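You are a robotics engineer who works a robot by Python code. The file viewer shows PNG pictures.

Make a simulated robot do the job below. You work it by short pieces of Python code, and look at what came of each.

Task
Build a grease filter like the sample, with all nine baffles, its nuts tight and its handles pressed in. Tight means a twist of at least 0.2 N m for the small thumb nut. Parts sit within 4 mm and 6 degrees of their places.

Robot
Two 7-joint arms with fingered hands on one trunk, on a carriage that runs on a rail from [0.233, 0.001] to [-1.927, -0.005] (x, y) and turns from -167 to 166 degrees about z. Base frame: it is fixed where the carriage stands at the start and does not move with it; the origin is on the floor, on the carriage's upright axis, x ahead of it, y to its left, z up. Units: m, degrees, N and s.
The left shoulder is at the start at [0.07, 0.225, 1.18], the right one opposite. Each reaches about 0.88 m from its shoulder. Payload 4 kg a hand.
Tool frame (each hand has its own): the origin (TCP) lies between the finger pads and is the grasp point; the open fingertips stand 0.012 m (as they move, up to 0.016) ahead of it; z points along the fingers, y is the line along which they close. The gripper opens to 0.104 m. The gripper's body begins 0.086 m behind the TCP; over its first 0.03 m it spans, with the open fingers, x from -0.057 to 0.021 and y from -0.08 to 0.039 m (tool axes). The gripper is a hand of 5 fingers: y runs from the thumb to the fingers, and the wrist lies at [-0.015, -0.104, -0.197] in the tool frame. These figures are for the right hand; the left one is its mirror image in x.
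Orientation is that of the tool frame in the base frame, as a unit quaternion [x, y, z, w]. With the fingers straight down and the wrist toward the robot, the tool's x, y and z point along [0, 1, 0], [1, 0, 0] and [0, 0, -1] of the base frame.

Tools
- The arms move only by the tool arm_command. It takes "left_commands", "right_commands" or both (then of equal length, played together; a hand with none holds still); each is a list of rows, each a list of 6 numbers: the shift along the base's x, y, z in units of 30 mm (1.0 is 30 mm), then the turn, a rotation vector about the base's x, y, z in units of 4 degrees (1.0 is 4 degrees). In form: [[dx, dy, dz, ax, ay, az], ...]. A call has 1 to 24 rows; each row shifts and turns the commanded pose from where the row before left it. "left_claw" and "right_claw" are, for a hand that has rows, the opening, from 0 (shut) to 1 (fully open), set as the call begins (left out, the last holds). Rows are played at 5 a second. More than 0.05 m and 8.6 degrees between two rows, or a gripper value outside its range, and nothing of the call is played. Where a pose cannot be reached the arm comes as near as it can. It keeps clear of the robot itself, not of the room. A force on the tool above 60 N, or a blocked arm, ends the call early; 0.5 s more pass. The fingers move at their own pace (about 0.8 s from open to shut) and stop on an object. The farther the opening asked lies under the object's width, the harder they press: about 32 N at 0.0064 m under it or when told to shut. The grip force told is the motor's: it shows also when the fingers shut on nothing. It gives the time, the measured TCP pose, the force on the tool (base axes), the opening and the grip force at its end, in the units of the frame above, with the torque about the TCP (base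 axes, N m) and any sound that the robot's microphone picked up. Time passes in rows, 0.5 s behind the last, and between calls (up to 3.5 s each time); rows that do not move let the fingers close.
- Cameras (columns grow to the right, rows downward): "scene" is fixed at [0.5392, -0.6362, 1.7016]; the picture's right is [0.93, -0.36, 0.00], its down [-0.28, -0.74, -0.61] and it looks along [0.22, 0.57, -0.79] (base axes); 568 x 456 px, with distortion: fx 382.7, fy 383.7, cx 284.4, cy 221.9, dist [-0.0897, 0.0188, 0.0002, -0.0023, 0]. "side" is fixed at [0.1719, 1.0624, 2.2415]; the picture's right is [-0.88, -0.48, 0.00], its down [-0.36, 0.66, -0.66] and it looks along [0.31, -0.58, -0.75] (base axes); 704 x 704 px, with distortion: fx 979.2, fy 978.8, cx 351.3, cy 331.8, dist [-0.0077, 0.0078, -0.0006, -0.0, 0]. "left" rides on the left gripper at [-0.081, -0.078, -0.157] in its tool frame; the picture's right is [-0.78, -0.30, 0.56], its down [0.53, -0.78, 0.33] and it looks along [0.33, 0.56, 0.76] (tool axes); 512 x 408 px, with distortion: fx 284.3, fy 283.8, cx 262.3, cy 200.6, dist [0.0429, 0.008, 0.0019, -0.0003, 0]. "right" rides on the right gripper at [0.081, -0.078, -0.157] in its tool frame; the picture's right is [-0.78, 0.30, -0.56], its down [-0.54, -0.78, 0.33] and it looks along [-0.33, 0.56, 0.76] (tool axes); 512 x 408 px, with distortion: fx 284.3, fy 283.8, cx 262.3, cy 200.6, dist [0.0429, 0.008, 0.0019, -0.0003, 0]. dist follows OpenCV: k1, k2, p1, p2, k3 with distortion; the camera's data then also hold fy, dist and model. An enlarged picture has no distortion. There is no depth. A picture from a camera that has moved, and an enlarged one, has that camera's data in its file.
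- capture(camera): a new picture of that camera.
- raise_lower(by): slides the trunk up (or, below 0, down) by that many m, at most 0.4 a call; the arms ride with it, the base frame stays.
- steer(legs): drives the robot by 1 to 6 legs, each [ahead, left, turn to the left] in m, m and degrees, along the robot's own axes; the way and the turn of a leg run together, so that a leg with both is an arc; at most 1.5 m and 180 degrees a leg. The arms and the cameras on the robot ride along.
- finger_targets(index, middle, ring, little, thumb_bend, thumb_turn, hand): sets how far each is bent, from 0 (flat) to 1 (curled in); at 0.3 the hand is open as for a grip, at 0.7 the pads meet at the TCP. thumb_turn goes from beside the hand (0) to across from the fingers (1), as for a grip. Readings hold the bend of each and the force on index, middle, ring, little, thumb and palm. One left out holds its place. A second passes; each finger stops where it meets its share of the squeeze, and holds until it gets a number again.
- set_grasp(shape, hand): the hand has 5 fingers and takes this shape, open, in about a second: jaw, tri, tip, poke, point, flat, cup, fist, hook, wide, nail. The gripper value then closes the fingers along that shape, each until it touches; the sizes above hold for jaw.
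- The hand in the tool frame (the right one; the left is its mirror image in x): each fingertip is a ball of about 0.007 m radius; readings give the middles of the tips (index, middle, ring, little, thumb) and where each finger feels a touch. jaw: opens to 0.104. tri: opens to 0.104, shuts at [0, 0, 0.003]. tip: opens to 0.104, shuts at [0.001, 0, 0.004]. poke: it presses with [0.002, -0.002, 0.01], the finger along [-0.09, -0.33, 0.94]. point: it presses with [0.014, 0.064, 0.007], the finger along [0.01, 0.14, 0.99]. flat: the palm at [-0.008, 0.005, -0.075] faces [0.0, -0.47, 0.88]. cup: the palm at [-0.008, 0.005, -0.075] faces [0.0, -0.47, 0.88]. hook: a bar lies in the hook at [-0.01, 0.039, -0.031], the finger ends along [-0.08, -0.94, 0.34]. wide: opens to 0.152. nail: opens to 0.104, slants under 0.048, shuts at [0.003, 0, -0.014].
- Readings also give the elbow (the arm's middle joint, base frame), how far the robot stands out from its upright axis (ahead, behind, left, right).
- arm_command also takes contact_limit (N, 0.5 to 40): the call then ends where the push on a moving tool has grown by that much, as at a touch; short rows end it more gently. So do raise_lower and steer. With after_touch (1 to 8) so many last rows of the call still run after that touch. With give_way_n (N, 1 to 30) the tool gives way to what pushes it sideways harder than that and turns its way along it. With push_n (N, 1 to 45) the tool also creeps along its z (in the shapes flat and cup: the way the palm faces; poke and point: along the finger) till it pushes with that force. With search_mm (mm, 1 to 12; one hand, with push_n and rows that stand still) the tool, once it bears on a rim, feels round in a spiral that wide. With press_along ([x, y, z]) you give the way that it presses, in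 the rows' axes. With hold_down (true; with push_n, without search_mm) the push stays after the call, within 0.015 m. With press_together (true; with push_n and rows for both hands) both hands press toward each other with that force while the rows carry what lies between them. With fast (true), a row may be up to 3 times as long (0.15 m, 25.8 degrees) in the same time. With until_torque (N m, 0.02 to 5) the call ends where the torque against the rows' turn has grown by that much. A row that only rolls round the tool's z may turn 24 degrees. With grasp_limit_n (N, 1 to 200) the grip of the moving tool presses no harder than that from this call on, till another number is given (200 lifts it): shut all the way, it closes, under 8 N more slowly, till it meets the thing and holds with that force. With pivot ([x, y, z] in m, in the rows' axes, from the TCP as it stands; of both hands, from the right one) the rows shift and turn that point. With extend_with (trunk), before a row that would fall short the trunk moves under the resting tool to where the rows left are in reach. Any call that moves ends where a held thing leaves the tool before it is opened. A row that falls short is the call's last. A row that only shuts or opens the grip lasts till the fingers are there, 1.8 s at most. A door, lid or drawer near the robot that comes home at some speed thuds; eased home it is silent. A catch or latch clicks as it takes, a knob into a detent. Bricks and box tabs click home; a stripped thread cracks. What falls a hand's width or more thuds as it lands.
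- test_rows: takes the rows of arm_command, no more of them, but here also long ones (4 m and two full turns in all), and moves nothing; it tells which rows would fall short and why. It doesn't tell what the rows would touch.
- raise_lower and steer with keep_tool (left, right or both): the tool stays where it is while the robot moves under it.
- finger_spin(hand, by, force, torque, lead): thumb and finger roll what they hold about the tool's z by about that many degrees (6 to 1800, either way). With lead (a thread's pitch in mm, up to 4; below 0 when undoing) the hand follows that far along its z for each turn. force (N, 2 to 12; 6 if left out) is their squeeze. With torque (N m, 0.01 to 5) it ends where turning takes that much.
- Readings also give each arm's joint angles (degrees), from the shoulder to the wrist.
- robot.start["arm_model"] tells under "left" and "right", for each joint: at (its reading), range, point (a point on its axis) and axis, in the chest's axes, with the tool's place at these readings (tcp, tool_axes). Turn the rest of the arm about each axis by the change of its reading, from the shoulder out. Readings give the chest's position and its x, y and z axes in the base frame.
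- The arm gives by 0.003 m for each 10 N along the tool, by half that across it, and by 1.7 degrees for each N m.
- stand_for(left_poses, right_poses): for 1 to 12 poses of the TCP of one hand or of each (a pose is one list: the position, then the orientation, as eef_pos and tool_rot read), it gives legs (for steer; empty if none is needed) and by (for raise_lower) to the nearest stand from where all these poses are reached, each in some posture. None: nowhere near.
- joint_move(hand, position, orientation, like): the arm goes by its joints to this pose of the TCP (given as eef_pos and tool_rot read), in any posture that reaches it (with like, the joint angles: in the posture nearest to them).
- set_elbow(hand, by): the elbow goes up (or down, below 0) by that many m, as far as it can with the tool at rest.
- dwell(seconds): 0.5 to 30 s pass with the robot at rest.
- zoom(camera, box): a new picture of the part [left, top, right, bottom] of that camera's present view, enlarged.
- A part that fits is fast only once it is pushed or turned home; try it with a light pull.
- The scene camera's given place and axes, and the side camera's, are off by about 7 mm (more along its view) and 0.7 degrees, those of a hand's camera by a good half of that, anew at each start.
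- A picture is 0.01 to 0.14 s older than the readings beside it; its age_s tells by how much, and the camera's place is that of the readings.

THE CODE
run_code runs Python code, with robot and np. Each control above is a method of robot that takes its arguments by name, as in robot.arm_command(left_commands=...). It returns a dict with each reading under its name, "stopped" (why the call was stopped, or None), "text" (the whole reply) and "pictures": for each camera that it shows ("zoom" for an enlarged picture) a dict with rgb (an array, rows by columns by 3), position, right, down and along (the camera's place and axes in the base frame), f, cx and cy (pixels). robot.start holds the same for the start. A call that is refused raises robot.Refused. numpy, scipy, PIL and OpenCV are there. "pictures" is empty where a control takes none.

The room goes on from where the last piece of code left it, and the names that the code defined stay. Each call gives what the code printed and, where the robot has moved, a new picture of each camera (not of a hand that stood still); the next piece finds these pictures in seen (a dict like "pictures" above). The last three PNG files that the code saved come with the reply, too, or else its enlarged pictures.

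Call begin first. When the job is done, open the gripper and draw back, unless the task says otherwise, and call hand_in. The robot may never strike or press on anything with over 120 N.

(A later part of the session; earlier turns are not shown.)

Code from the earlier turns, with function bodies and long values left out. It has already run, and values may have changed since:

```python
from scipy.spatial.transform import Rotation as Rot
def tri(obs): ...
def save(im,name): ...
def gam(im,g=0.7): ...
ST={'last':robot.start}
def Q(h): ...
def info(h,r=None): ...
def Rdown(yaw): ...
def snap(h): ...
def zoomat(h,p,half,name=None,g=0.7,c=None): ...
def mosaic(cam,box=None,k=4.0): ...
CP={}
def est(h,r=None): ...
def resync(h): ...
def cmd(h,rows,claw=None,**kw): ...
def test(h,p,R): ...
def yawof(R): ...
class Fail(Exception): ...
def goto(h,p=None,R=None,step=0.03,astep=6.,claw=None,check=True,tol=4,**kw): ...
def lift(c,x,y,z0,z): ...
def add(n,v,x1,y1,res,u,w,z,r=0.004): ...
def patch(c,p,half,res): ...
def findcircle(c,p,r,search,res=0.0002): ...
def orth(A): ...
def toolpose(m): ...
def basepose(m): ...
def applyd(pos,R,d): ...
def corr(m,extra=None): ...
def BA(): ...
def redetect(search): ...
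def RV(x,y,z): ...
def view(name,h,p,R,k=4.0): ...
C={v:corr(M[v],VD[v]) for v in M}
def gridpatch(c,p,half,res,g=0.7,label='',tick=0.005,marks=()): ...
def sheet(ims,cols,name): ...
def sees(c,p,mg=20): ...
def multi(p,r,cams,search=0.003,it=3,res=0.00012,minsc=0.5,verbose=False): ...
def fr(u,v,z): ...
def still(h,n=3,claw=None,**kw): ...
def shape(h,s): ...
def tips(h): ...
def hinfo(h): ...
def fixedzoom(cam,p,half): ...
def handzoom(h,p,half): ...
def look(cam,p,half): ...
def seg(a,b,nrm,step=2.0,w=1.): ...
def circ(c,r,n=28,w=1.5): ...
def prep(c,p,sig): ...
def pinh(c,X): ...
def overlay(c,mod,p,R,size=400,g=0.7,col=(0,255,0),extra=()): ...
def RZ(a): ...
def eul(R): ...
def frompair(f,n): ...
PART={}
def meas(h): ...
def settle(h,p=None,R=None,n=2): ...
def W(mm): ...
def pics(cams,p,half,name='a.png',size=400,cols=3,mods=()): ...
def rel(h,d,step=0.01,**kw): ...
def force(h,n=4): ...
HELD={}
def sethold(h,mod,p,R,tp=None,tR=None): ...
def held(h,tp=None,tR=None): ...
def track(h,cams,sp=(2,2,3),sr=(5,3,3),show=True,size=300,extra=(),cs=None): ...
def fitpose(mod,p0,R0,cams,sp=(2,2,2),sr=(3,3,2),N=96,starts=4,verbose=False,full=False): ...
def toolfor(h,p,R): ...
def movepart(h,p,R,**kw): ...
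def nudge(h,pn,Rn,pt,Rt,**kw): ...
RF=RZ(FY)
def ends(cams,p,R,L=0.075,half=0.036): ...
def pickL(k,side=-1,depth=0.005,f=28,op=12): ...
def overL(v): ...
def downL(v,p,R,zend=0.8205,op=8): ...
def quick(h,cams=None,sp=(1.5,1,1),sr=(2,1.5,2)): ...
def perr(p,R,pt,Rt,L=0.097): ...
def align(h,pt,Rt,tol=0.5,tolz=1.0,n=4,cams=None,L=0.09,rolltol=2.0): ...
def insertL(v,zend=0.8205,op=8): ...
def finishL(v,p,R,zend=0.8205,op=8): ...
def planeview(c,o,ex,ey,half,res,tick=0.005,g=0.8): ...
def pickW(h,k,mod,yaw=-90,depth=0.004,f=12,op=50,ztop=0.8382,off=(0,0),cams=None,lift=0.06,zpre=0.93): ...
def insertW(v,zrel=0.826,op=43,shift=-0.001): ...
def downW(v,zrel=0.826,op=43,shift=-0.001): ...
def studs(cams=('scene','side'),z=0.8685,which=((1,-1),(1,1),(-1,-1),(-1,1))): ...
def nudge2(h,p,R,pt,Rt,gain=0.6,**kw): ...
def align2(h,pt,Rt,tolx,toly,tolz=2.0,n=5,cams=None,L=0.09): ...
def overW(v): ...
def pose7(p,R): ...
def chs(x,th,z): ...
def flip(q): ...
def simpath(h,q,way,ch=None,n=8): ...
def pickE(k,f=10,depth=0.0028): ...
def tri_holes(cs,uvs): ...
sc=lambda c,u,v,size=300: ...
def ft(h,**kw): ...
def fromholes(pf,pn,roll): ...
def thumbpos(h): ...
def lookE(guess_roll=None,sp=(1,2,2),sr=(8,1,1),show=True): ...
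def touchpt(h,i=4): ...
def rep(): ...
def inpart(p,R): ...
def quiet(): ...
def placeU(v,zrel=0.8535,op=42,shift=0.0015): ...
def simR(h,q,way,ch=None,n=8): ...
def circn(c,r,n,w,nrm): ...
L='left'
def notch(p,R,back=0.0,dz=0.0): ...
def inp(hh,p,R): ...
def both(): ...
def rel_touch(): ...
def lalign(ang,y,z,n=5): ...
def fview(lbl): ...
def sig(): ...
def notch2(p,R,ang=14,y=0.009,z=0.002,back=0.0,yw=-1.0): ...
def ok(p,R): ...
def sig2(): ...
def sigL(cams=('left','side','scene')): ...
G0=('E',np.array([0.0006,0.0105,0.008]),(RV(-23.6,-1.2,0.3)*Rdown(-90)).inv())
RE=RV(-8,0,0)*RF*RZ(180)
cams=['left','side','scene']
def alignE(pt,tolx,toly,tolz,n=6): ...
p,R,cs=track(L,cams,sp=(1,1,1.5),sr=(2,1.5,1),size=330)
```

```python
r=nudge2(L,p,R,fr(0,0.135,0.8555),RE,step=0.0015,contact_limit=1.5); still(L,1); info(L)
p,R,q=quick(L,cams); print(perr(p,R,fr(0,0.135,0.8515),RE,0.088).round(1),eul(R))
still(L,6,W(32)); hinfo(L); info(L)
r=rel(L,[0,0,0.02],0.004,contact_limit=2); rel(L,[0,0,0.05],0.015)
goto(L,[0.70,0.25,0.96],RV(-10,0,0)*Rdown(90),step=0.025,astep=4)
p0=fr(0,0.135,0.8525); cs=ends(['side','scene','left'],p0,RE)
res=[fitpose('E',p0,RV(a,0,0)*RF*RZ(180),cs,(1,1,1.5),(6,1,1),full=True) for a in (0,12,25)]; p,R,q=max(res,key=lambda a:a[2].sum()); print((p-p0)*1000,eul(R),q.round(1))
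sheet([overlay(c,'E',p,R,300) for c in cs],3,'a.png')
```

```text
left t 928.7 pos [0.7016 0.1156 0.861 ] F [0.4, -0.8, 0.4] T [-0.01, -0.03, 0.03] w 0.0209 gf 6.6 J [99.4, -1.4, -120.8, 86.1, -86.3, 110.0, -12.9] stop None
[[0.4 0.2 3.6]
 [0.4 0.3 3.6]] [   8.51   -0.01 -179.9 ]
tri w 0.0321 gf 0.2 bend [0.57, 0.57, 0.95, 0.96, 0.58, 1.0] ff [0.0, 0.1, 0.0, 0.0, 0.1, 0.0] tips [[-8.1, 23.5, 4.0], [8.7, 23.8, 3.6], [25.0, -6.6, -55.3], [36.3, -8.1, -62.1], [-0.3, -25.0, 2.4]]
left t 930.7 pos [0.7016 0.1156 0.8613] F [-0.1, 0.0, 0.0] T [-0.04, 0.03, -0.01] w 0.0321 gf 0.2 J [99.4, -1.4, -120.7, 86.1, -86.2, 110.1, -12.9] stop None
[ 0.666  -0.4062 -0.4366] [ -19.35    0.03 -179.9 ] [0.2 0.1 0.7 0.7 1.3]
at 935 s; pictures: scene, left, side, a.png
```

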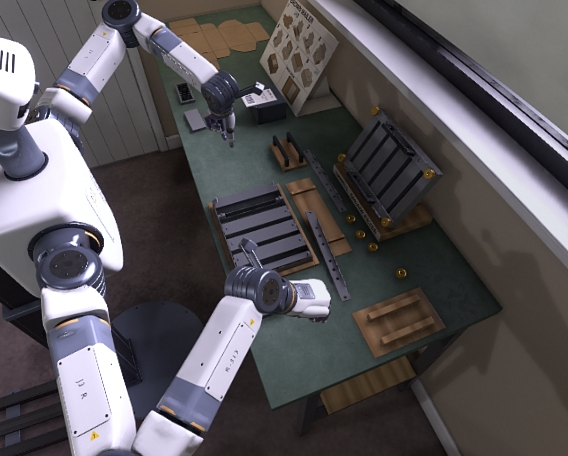

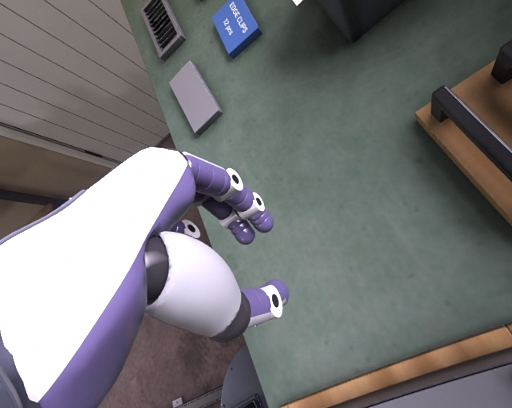

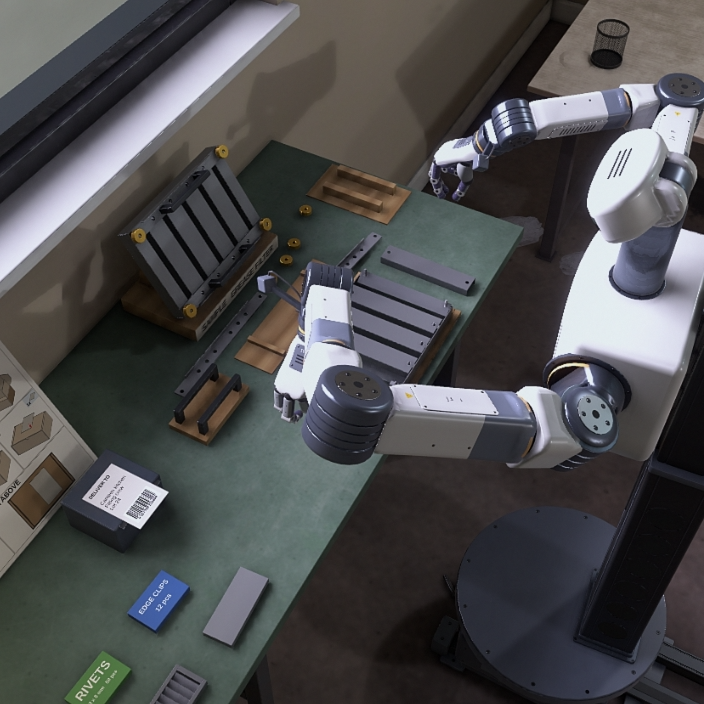

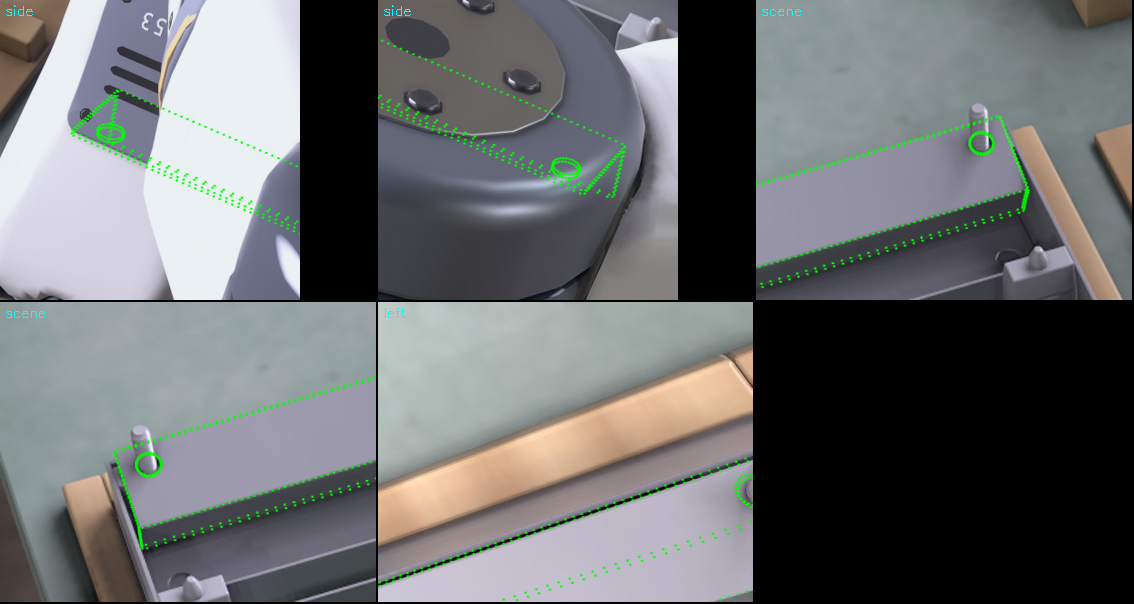

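```python
goto(L,[0.62,0.42,0.99],RV(-60,0,0)*Rdown(90),step=0.04,astep=6)
h='right'; pp,pR=PART['U3']; cs=ends(['side','scene','right'],pp,pR); pp,pR=fitpose('U',pp,pR,cs,(1,1,0.5),(1,1,1),verbose=True); print(pp,eul(pR)); PART['U3']=(pp,pR)
goto(h,[0.70,-0.28,0.95],Rdown(60),step=0.03,astep=7)
out=pickW('right','U3','U',yaw=90,depth=0.004,f=11,op=47,cams=['right','side'])
```

```text
fit d [-0.28 -0.22 -0.15 -0.2  -0.15  0.15] sc [1509, 1509, 1509, 1509] q [('si', 1.25), ('si', 1.0), ('sc', 0.13), ('sc', 0.06), ('ri', 1.6), ('ri', 1.21)]
[ 0.6956 -0.235   0.8378] [ 0.21  0.06 -0.69]
(array([ 0.6637, -0.9575,  0.3814]), array([-0.312 ,  0.0112,  0.1713]))
tri w 0.0361 gf 10.8 bend [0.57, 0.57, 1.0, 1.0, 0.55, 1.0] ff [4.9, 4.5, 0.0, 0.1, 9.3, 0.0] tips [[9.2, 23.6, 4.3], [-9.6, 24.4, 3.1], [-25.7, -5.9, -64.1], [-36.1, -5.7, -69.8], [-0.4, -26.3, 3.3]]
[[0.0088, 0.0185, 0.0044], [-0.0086, 0.0191, 0.0043], None, None, [0.0002, -0.0214, 0.0033]]
tri w 0.0363 gf 11.0 bend [0.57, 0.57, 1.0, 1.0, 0.55, 1.0] ff [4.6, 4.6, 0.0, 0.1, 9.3, 0.0] tips [[9.2, 23.6, 4.3], [-9.6, 24.4, 3.1], [-25.4, -4.8, -64.8], [-36.7, -4.6, -70.9], [-0.4, -26.3, 3.3]]
  fit d [-0.9  -0.52 -1.8  -0.25 -0.93  0.11] sc [730, 729, 730, 730] q [('ri', 0.57), ('si', 0.88), ('si', 0.83)]
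  part at [ 0.6964 -0.2371  0.8972] [-0.08 -0.95 -0.59]
at 950 s; pictures: scene, right, left, side, a.png
```

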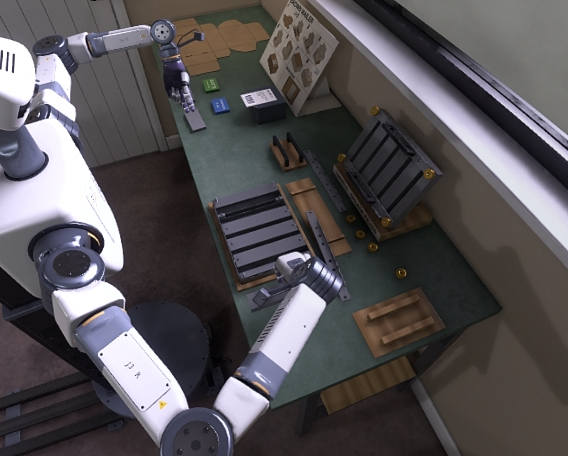

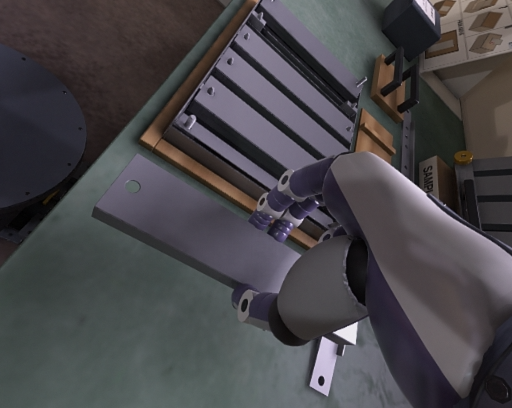

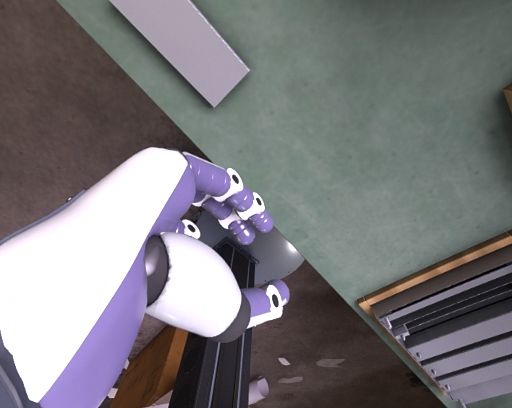

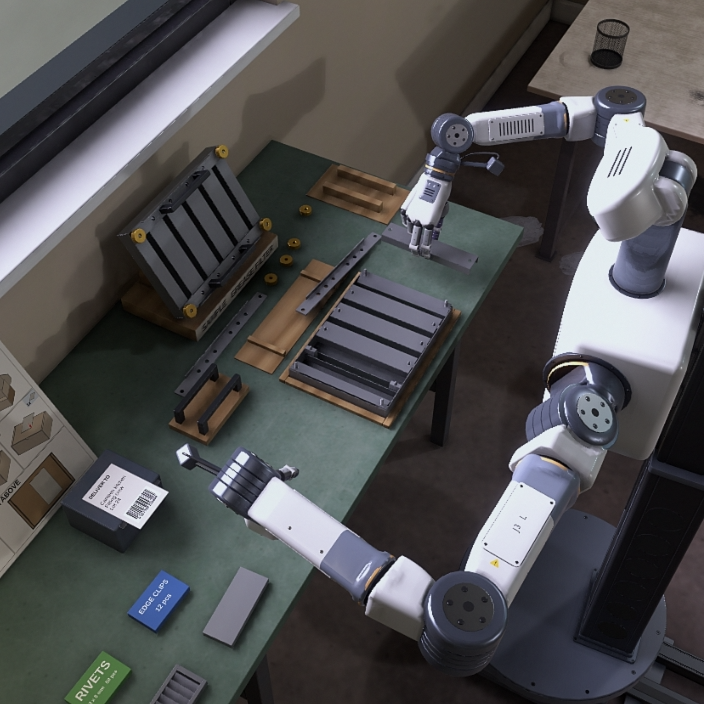

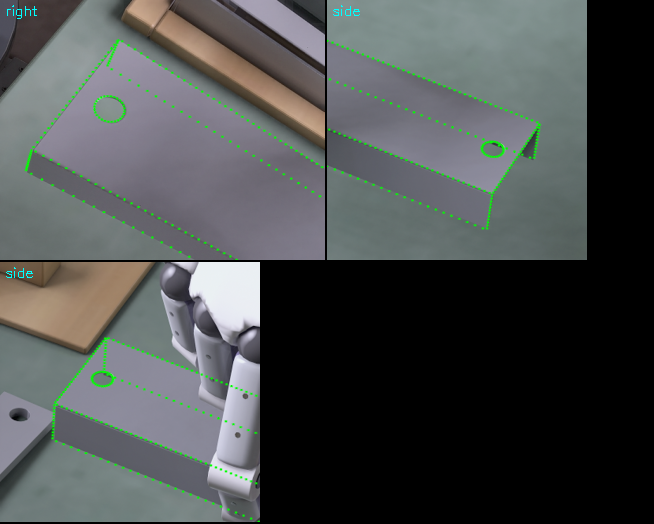

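```python
placeU(0.081,zrel=0.8552,op=41.5)
```

```text
align z0.8760 [[3.2, 0.7, 4.7], [3.1, 0.3, -1.1]] roll 0.0 q [0.9 1.  0.7 0.9 0.1]
  align z0.8760 [[-0.1, -0.6, 0.7], [-0.1, -0.9, 0.5]] roll -0.3 q [0.8 1.  0.8 1.  0.1]
  align z0.8625 [[-0.8, -0.9, -2.6], [-0.8, 0.4, -0.0]] roll -0.6 q [1.1 1.2 1.  1.1 0.1]
  align z0.8625 [[0.2, -1.0, 0.0], [0.2, 0.2, 1.5]] roll 0.6 q [1.  1.2 1.  0.8 0.1]
right t 959.7 pos [0.7032 0.074  0.8552] F [0.7, -0.4, -1.7] T [0.03, 0.01, 0.0] w 0.0355 gf 11.5 J [72.6, 28.5, -82.3, 100.2, 85.2, -56.2, -17.4] stop None
before release [[0.3, 0.7, 3.2], [0.3, 0.6, 3.4]] [0.8 1.2 0.9 1.1 0.1]
tri w 0.0419 gf 0.1 bend [0.54, 0.54, 1.0, 1.0, 0.51, 1.0] ff [0.0, 0.0, 0.0, 0.1, 1.0, 0.0] tips [[8.6, 26.6, 4.5], [-9.0, 27.0, 3.9], [-25.4, -4.8, -64.8], [-36.7, -4.6, -70.9], [-0.5, -29.7, 1.9]]
right t 961.5 pos [0.7024 0.0762 0.8557] F [0.2, -0.4, -0.3] T [-0.02, -0.02, 0.01] w 0.0419 gf 0.1 J [72.5, 28.3, -82.3, 100.1, 85.0, -56.2, -17.2] stop None
  fit d [ 0.57  0.29 -0.47  0.21  0.1  -0.02] sc [1430, 1429, 1428, 1429] q [('ri', 1.1), ('ri', 0.26), ('si', 0.97), ('si', 0.97), ('sc', 1.05), ('sc', 0.03)]
seated [ 0.5674  0.2947 -0.4679] [0.21 0.1  0.13]
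at 964 s; pictures: scene, right, side, a.png
```

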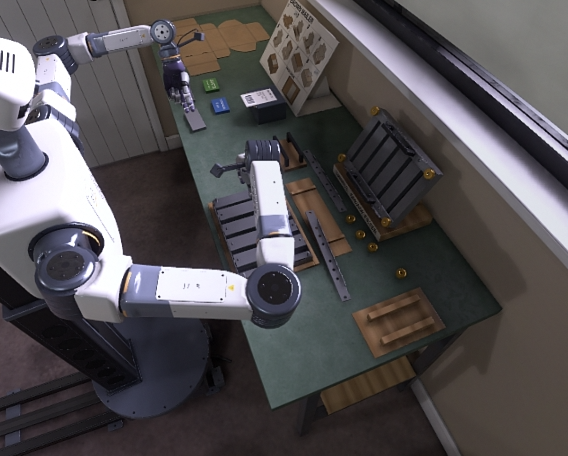

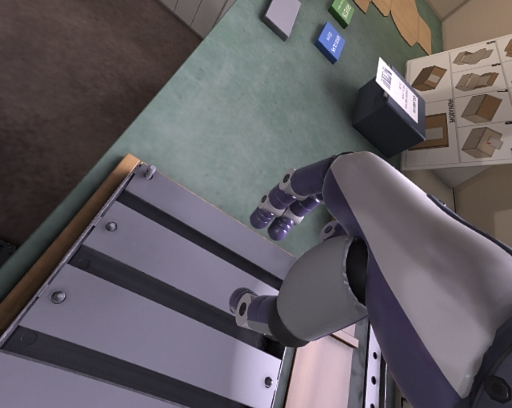

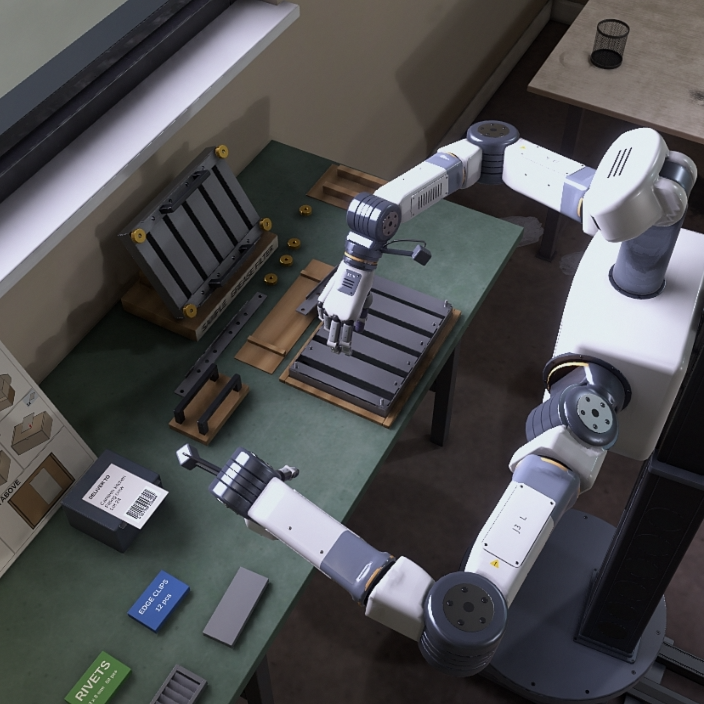

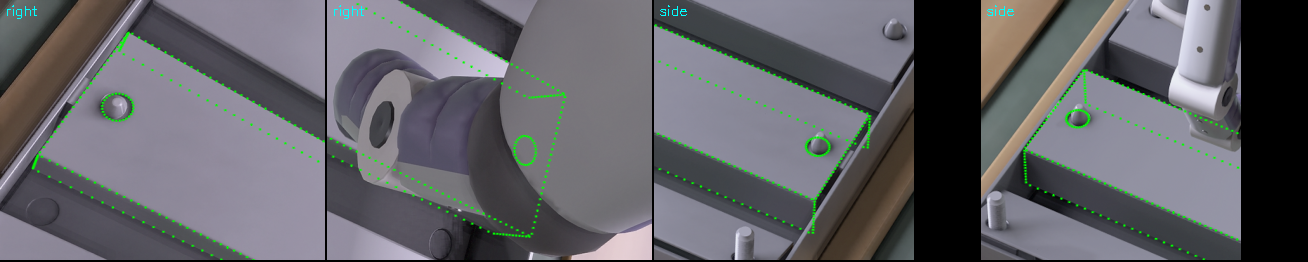

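```python
goto(h,[0.70,-0.10,0.97],Rdown(60),step=0.04,astep=7); goto(h,[0.68,-0.36,1.0],Rdown(20),step=0.04,astep=7)
c1=look('side',[0.90,0.03,0.83],0.17); c2=look('scene',[0.92,0.0,0.83],0.17)
save(gam(c1['rgb']),'b.png'); save(gam(c2['rgb']),'c.png')
d=robot.capture(camera='side')['pictures']['side']
print([k for k in C], type(C[list(C)[0]]))
```

```text
['r0', 'l0', 'r1', 'r2', 'r3', 'r4', 'r5', 'r6', 'l1', 'l2', 'l3', 'l4', 'l5', 'side', 'scene', 'r7', 'r8', 'r9', 'l6', 'l7', 'l8'] <class 'dict'>
at 967 s; pictures: scene, right, side, b.png, c.png
```

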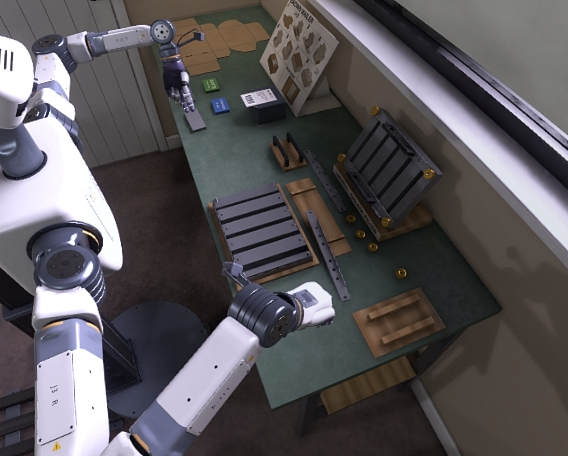

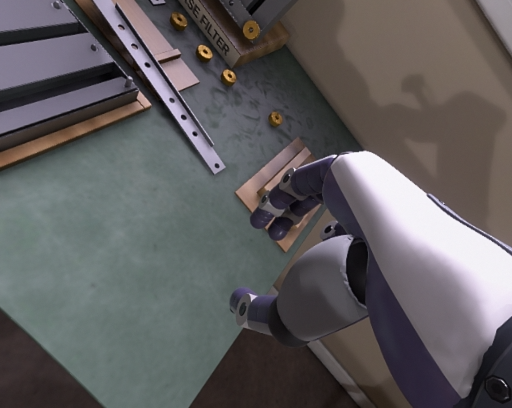

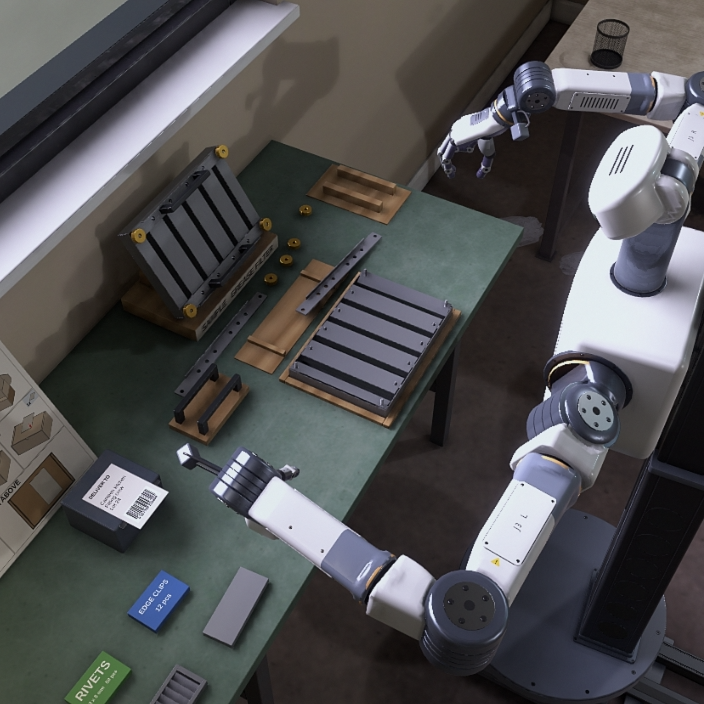

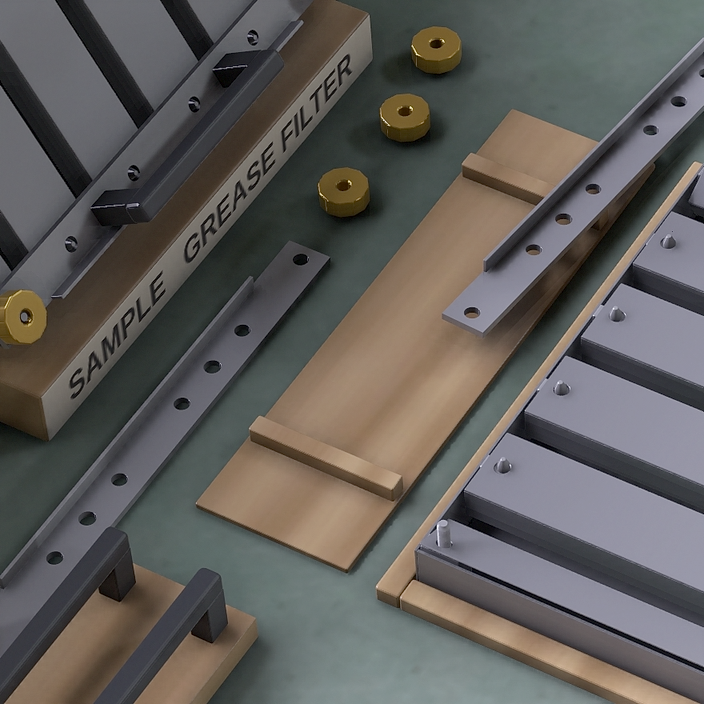

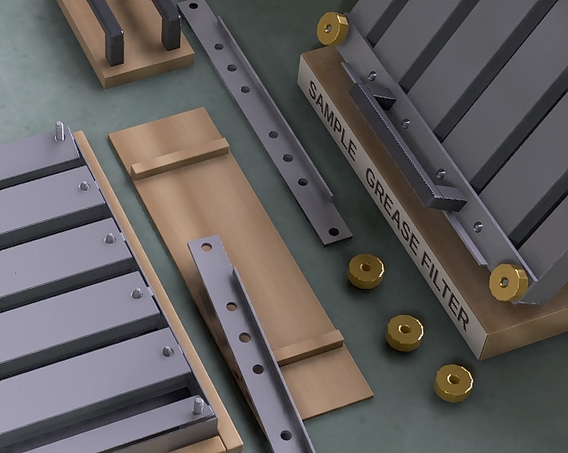

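```python
def T2(a,b): q,e=tri([(c1,*a),(c2,*b)]); return q.round(4),round(max(e)*1000,1)
for n,a,b in [('board farL',(196,506),(203,107)),('board nearL',(348,569),(108,132)),('board farR',(514,110),(373,396)),
 ('bat1 far-',(258,417),(229,144)),('bat1 far+',(249,429),(225,137)),('bat1 near-',(403,477),(133,171)),('bat1 near+',(395,489),(131,163)),
 ('bat2 far-',(470,153),(344,339)),('bat2 far+',(463,163),(339,330)),
 ('base topL',(42,396),(300,54)),('base topR',(369,14),(488,336)),('handle L',(147,222),(352,104)),('handle R',(285,57),(433,208)),('nutL',(27,316),(330,30)),('hboard',(257,620),(106,76))]:
    print(n,*T2(a,b))
pA=np.array([0.9568,0.1205,0.8243]); RA=RZ(90.15)
cs=ends(['side','scene'],pA,RA,0.115)+[look('scene',pA,0.05),look('side',pA,0.05)]; pA,RA=fitpose('S',pA,RA,cs,(1,1,.5),(1,.3,1),verbose=True); print(pA,eul(RA))
B0=np.array([0.8541,-0.0083,0.8452]);B7=np.array([0.837,-0.2769,0.825]); ex=(B0-B7)/np.linalg.norm(B0-B7); ey=np.cross([0,0,1],ex); ey/=np.linalg.norm(ey); RB=Rot.from_matrix(np.c_[ex,ey,np.cross(ex,ey)]); pB=(B0+B7)/2
csB=ends(['side','scene','right'],pB,RB,0.115); pB,RB=fitpose('S',pB,RB,csB,(1,1,1),(3,.5,.5),verbose=True); print(pB,eul(RB))
PART['SA']=(pA,RA); PART['SB']=(pB,RB)
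sheet([overlay(c,'S',pA,RA,280) for c in cs]+[overlay(c,'S',pB,RB,280) for c in csB],4,'a.png')
```

```text
board farL [0.917  0.1427 0.8227] 0.3
board nearL [0.8338 0.1423 0.8252] 0.8
board farR [ 0.9173 -0.1572  0.8232] 0.2
bat1 far- [0.9156 0.0891 0.8331] 0.3
bat1 far+ [0.9157 0.0973 0.8328] 0.5
bat1 near- [0.8348 0.089  0.8344] 0.0
bat1 near+ [0.8354 0.0969 0.8344] 1.0
bat2 far- [ 0.9163 -0.1117  0.8326] 0.1
bat2 far+ [ 0.916  -0.1037  0.833 ] 0.4
base topL [1.0002 0.1415 0.8541] 0.2
base topR [ 1.0023 -0.1571  0.8522] 0.1
handle L [0.9971 0.0489 0.8877] 1.7
handle R [ 0.9965 -0.0716  0.8972] 0.6
nutL [1.0148 0.1262 0.8881] 0.3
hboard [0.8511 0.1931 0.834 ] 1.4
  fit d [-0.14  0.03 -0.27 -0.72  0.02 -0.01] sc [3042, 3043, 3042, 3042] q [('si', 1.07), ('si', 1.03), ('sc', 1.11), ('sc', 1.12), ('sc', 1.01), ('si', 1.01)]
[0.9568 0.1204 0.824 ] [-0.72  0.02 90.14]
  fit d [-0.08  0.06 -0.31 -0.32  0.03 -0.04] sc [2550, 2550, 2550, 2550] q [('si', 1.18), ('si', 1.01), ('sc', 1.27), ('sc', 1.04), ('ri', 1.37), ('ri', 0.9)]
[ 0.8455 -0.1426  0.8348] [-0.32 -4.27 86.32]
at 967 s; pictures: a.png
```

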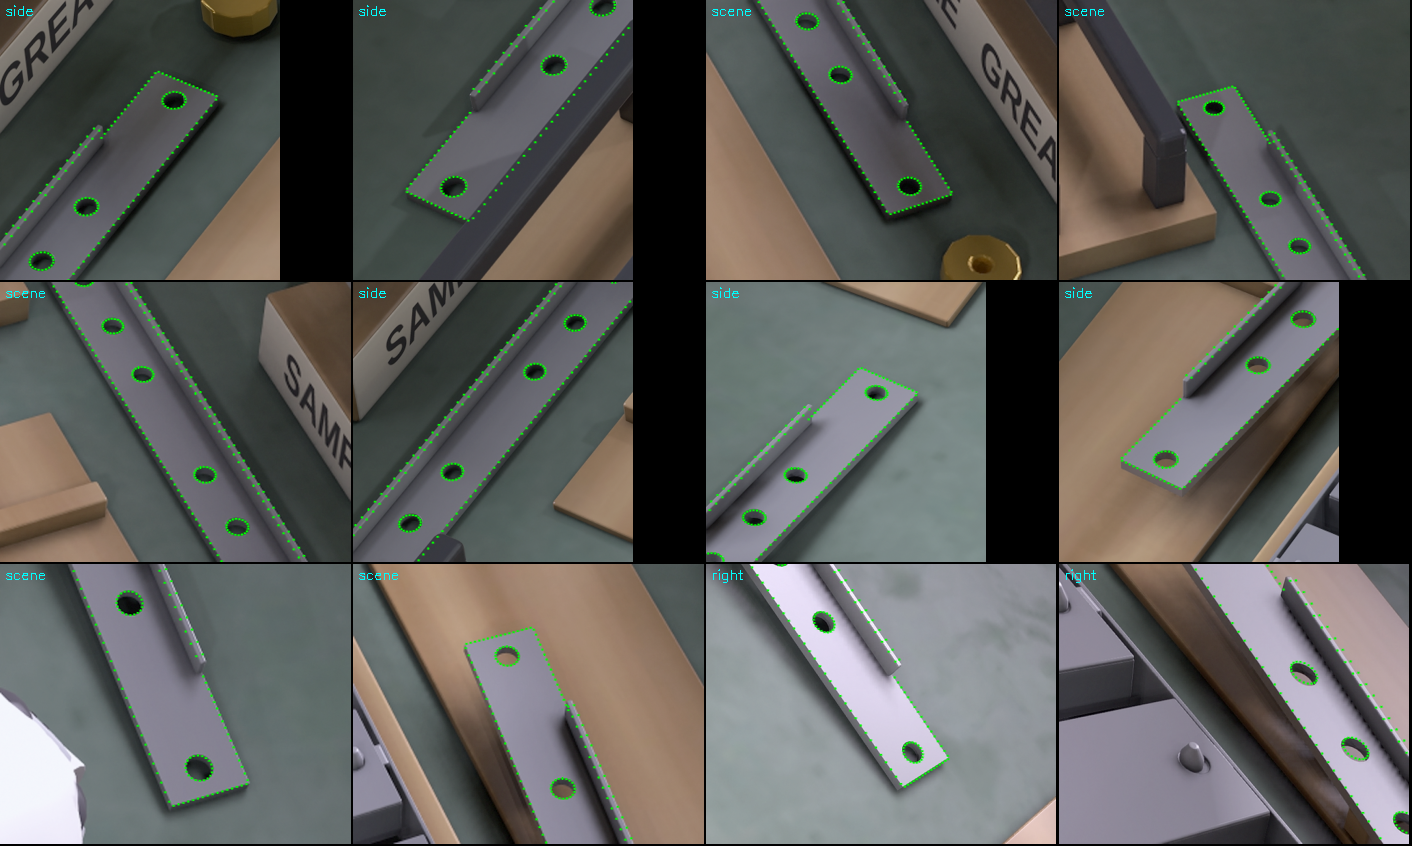

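```python
qR=np.array(ST['last']['right_joint angles']); print(qR, ST['last']['chest position'])
way=[tuple(CP['right']),([0.8455,-0.1426,0.90],Rdown(-4)),([0.8455,-0.1426,0.835],Rdown(-4)),([0.80,-0.14,0.90],Rdown(0)),([0.70,-0.10,0.90],Rdown(90)),([0.64,-0.03,0.90],Rdown(150)),([0.613,-0.008,0.89],Rdown(180)),([0.613,-0.008,0.855],Rdown(180))]
for o in simR('right',qR,way): print(o)
c=look('scene',[0.825,-0.15,0.83],0.04); c3=look('right',[0.825,-0.15,0.83],0.04); c4=look('side',[0.825,-0.15,0.83],0.04)
sheet([gridpatch(x,[0.825,-0.15,0.832],0.035,0.00016) for x in (c,c3,c4) if x is not None],3,'a.png')
```

```text
[ 76.3  99.6 -67.3 125.1  89.1 -59.8  13.3] [0.2221, 0.0011, 1.1449]
(array([ 70., 101., -62., 125.,  90., -58.,  13.]), 0.0)
(array([ 73.,  45., -75., 104.,  45., -80.,  68.]), 0.0)
(array([ 67.,  45., -78., 102.,  38., -74.,  70.]), 0.0)
(array([ 74.,  50., -79., 114.,  46., -79.,  70.]), 0.0)
(array([ 66.,  55., -69., 111.,  98., -65., -35.]), 0.0)
(array([ 75.,  34., -78., 100., 115., -88., -79.]), 0.0)
(array([  83.,   23.,  -91.,   97.,  119.,  -94., -100.]), 0.0)
(array([  79.,   23.,  -92.,   96.,  116.,  -93., -102.]), 0.0)
at 967 s; pictures: a.png
```

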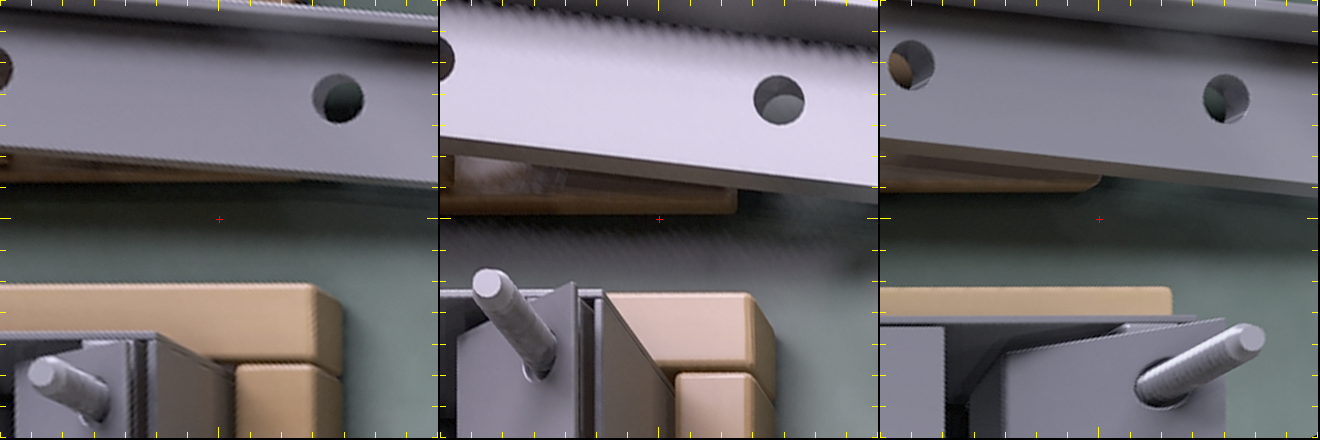

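```python
h='right'
def stripgrip(p,R,y=-0.0015,z=-0.0023,tilt=-3,x=0.0):
    Rg=R*RV(tilt,0,0)*Rdown(-90); return p+R.apply([x,y,z])-Rg.apply([0,0,0.0033]),Rg
pB,RB=PART['SB']; g,Rg=stripgrip(pB,RB)
goto(h,[0.80,-0.22,0.95],Rdown(0),claw=W(31),step=0.03); goto(h,g+[0,0,0.06],Rg,step=0.02); goto(h,g+[0,0,0.024],Rg,step=0.012); print(settle(h,n=2))
r=goto(h,g+[0,0,0.006],Rg,step=0.004,contact_limit=2); still(h,2); inp(h,pB,RB)
cs=pics(['right','side','scene'],pB,0.04,mods=[('S',pB,RB,(0,255,0))],size=400)
```

```text
(array([ 0.1829,  0.1387, -0.3561]), array([-0.1639,  0.0224,  0.004 ]))
right tips in part [[6.7, -22.6, 3.4], [-9.1, -22.0, 4.7], [-0.2, 22.7, 2.9]] touch [None, None, None] ff [0.1, 0.1, 0.0, 0.0, 0.0, 0.0]
at 977 s; pictures: scene, right, side, a.png
```

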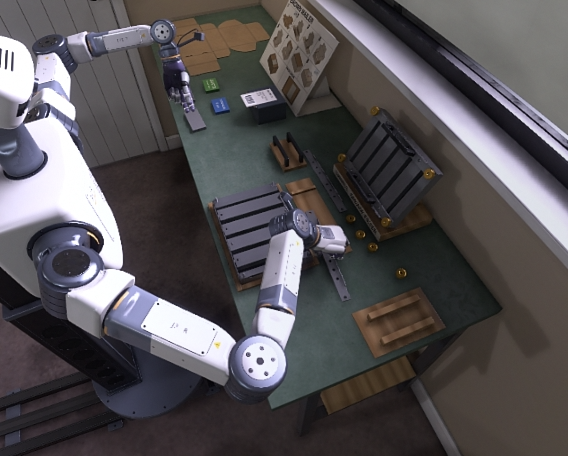

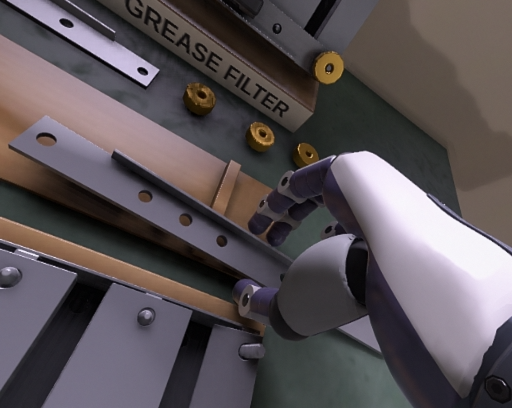

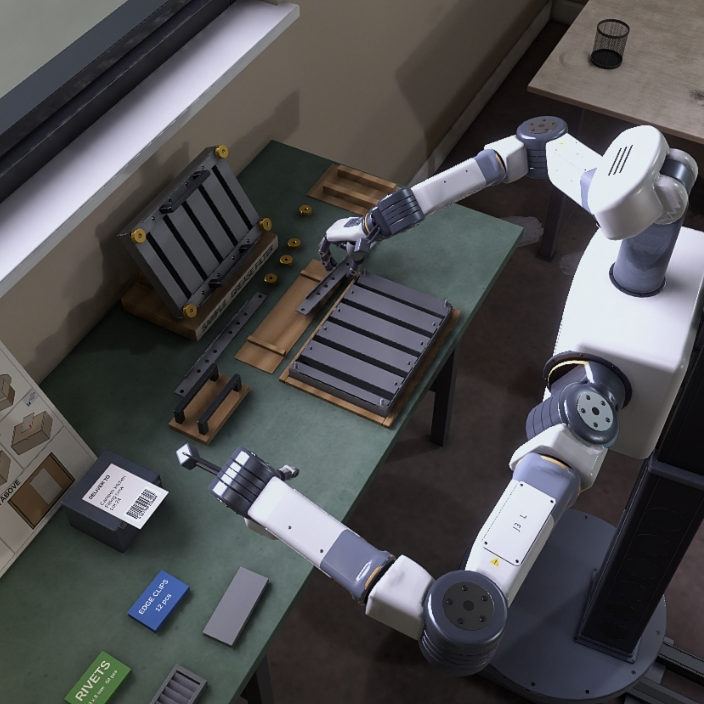

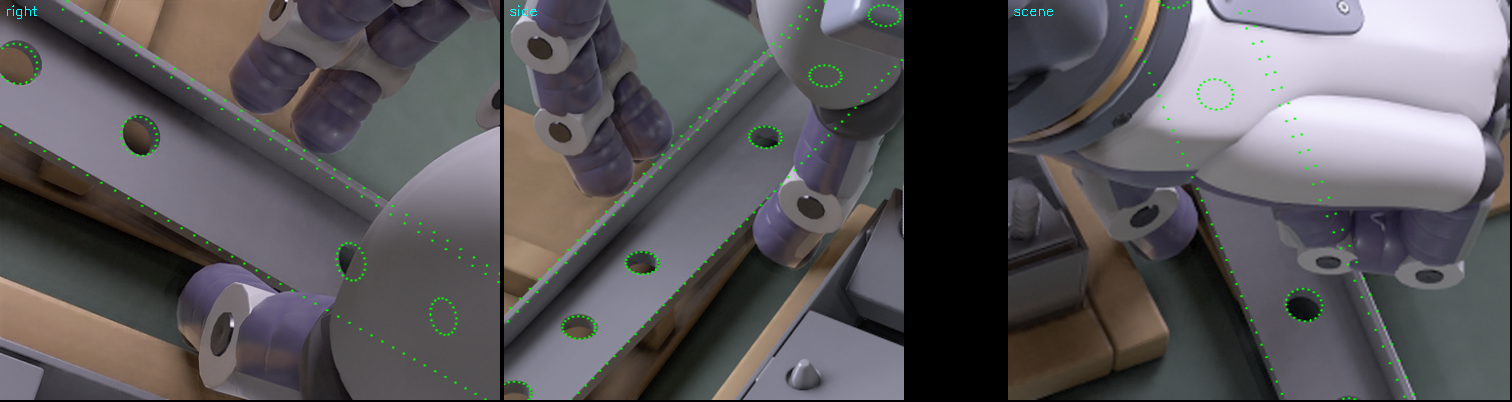

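```python
r=goto(h,g,Rg,step=0.002,contact_limit=2); still(h,2); info(h); inp(h,pB,RB)
sethold(h,'S',pB,RB)
still(h,6,0.0,grasp_limit_n=12); inp(h,pB,RB); info(h)
rel(h,[0,0,0.012],0.003); still(h,3); info(h)
p,R,cs=track(h,['right','side','scene'],sp=(1.5,1.5,2),sr=(4,2,2),size=280); inp(h,p,R)
```

```text
right t 977.9 pos [ 0.8459 -0.1431  0.836 ] F [0.2, 0.7, -0.3] T [-0.02, 0.0, -0.01] w 0.0313 gf 0.0 J [67.1, 47.8, -80.7, 104.4, 36.0, -68.0, 74.9] stop None
right tips in part [[6.2, -23.0, -2.1], [-9.6, -22.5, -0.8], [-0.7, 22.3, -2.6]] touch [None, None, [-0.6, 29.9, -5.1]] ff [0.0, 0.0, 0.1, 0.0, 0.6, 0.0]
right tips in part [[7.9, -18.3, -1.9], [-9.8, -16.8, -1.1], [-1.1, 17.3, -2.3]] touch [[7.7, -12.6, -0.4], [-10.3, -12.2, -0.9], [-0.9, 11.7, -2.1]] ff [4.8, 5.7, 0.1, 0.0, 10.3, 0.0]
right t 979.7 pos [ 0.8459 -0.1432  0.8359] F [-0.2, -0.1, -0.6] T [0.02, -0.01, 0.02] w 0.02 gf 11.8 J [67.1, 47.8, -80.7, 104.4, 36.0, -68.0, 74.9] stop None
right t 981.7 pos [ 0.845  -0.1439  0.8477] F [0.1, -0.1, -0.3] T [-0.01, 0.0, -0.01] w 0.0197 gf 12.7 J [68.0, 48.0, -80.0, 105.1, 37.2, -69.1, 74.3] stop None
  fit d [-0.38 -0.31 -0.13 -0.91 -0.69 -0.14] sc [1357, 1357, 1356, 1357] q [('ri', 0.83), ('si', 0.18), ('si', 0.91), ('sc', 1.33), ('sc', 0.56)]
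  part at [ 0.8457 -0.1431  0.846 ] [-1.26 -4.96 86.21]
right tips in part [[8.4, -18.0, -2.1], [-8.5, -16.6, -0.9], [-0.7, 17.6, -1.8]] touch [[7.7, -12.8, -0.9], [-8.0, -12.2, -1.9], [0.3, 12.2, -1.6]] ff [4.6, 6.0, 0.0, 0.0, 10.8, 0.0]
at 982 s; pictures: scene, right, side, a.png
```

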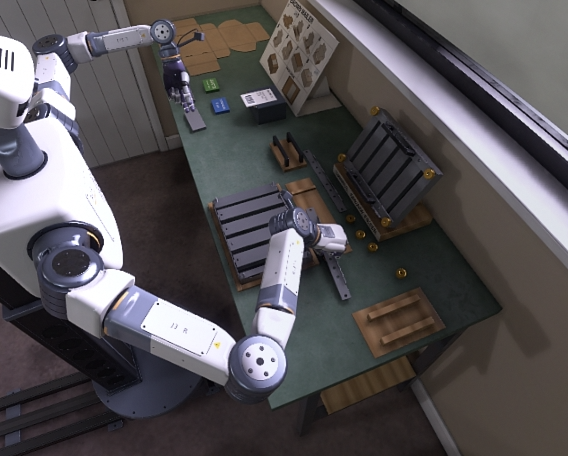

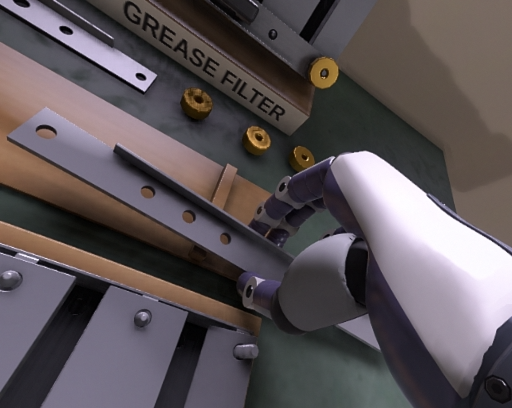

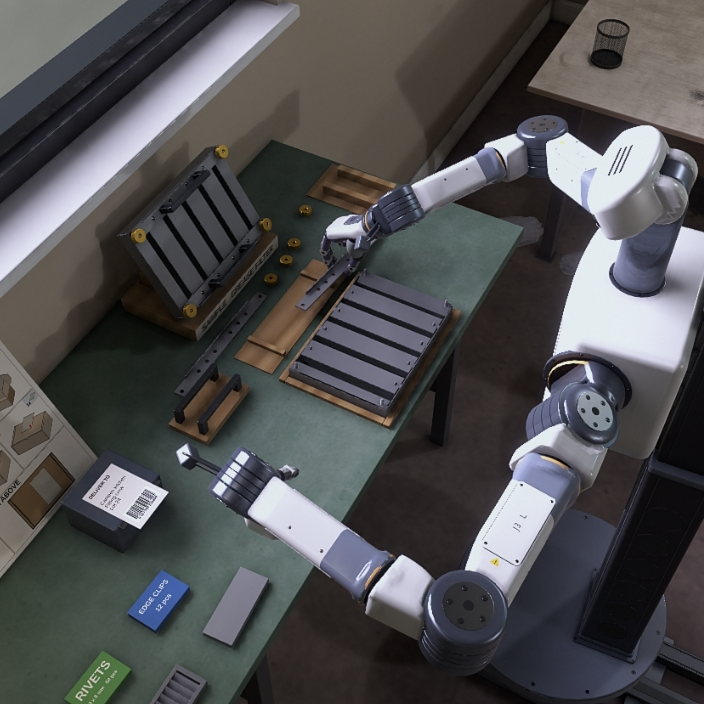

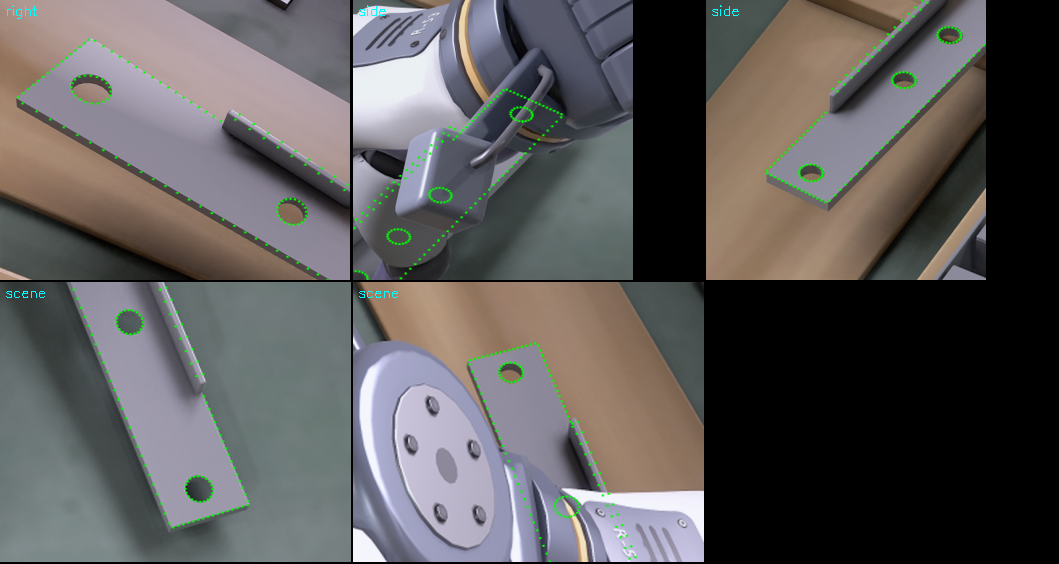

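```python
def sigS(hh,cams=None):
    p,R,q=quick(hh,cams or [hh,'side','scene'],sp=(1.5,1.5,1.5),sr=(3,1.5,1.5)); tp,tR=meas(hh); r=ST['last']
    T=R.inv().apply(tp+tR.apply(tips(hh))-p)*1000; a=np.degrees((R.inv()*tR*Rdown(-90).inv()).as_rotvec())
    print(r['time'],p,eul(R),T[[0,1,4]].round(1).tolist(),'ang',a.round(1),'ff',r[hh+'_finger forces'],q.round(1)); return p,R
for i in range(3):
    still(h,8); p,R=sigS(h)
print(ST['last']['right_wrist_force'])
movepart(h,[0.85,-0.143,0.862],RZ(88),step=0.005,astep=1.5); still(h,2); p,R=sigS(h)
movepart(h,[0.85,-0.143,0.888],RZ(90),step=0.008,astep=1.5); still(h,2); p,R=sigS(h); quiet()
```

```text
983.4 [ 0.8456 -0.1427  0.8457] [-1.45 -5.   85.53] [[8.4, -18.0, -1.9], [-8.5, -16.8, -0.7], [-1.1, 17.5, -1.4]] ang [-1.8  0.9  0.8] ff [4.8, 5.6, 0.2, 0.1, 10.3, 0.1] [0.7 0.2 0.9 1.3 0.6]
985.1 [ 0.8456 -0.1427  0.8456] [-1.44 -5.03 85.53] [[8.4, -17.9, -1.9], [-8.5, -16.7, -0.6], [-1.1, 17.6, -1.4]] ang [-1.9  0.9  0.8] ff [4.7, 5.6, 0.1, 0.1, 10.3, 0.1] [0.7 0.2 0.9 1.3 0.6]
986.8 [ 0.8457 -0.1428  0.8457] [-1.05 -4.96 85.56] [[8.4, -17.9, -1.8], [-8.5, -16.7, -0.6], [-1.0, 17.6, -1.6]] ang [-2.2  0.8  0.8] ff [4.9, 5.7, 0.0, 0.0, 10.7, 0.0] [0.7 0.2 1.  1.3 0.6]
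[0.2, 0.1, -0.6]
988.5 [ 0.8497 -0.1423  0.8626] [ 0.35 -0.66 88.48] [[8.7, -17.4, -1.9], [-8.2, -16.1, -0.6], [-0.6, 18.1, -1.7]] ang [-2.4  1.4  0.5] ff [4.9, 5.8, 0.0, 0.0, 10.7, 0.1] [1.  0.1 0.9 1.1 0.2]
990.2 [ 0.8496 -0.1445  0.8891] [-0.3   0.5  90.22] [[8.9, -17.1, -2.3], [-9.4, -17.4, -2.6], [-1.7, 17.2, -2.7]] ang [-2.2  1.   0.2] ff [4.4, 6.3, 0.1, 0.1, 10.6, 0.0] [1.1 0.1 1.  1.2 0.1]
at 990 s; pictures: scene, right, side, a.png
```

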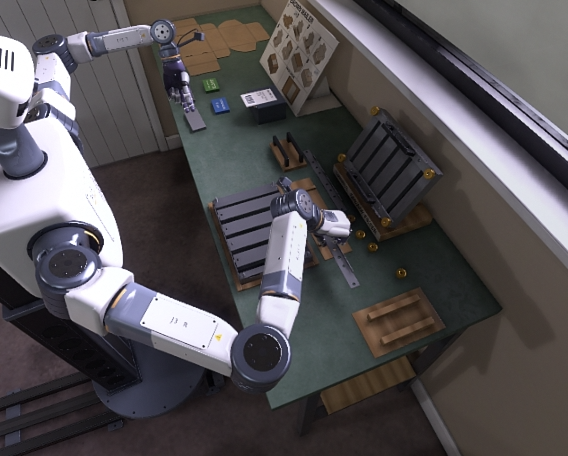

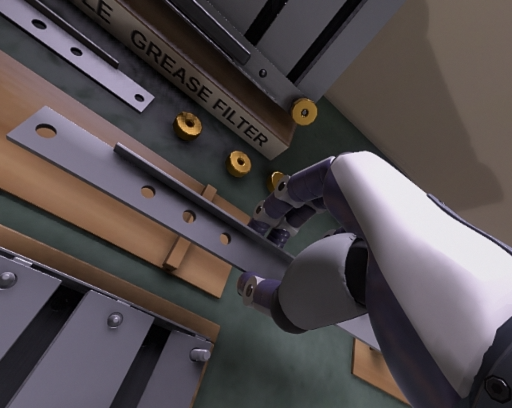

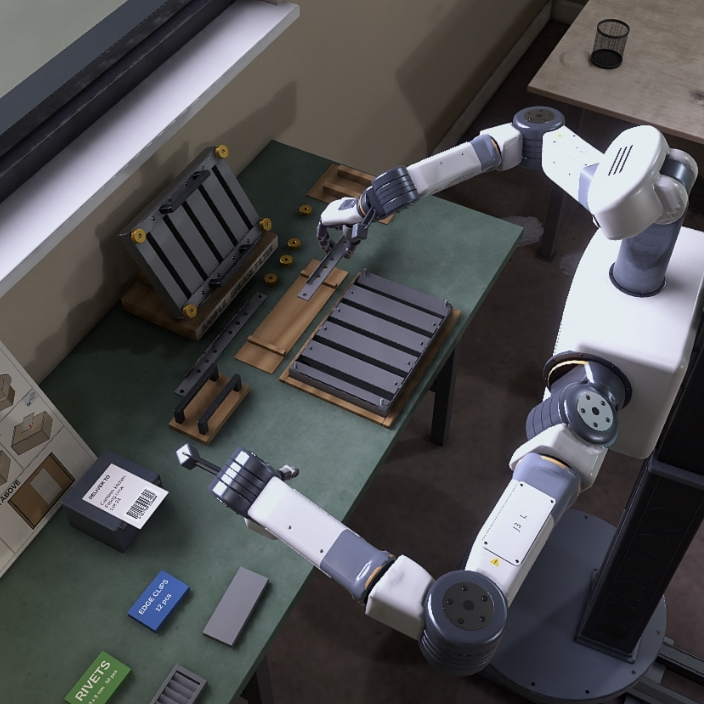

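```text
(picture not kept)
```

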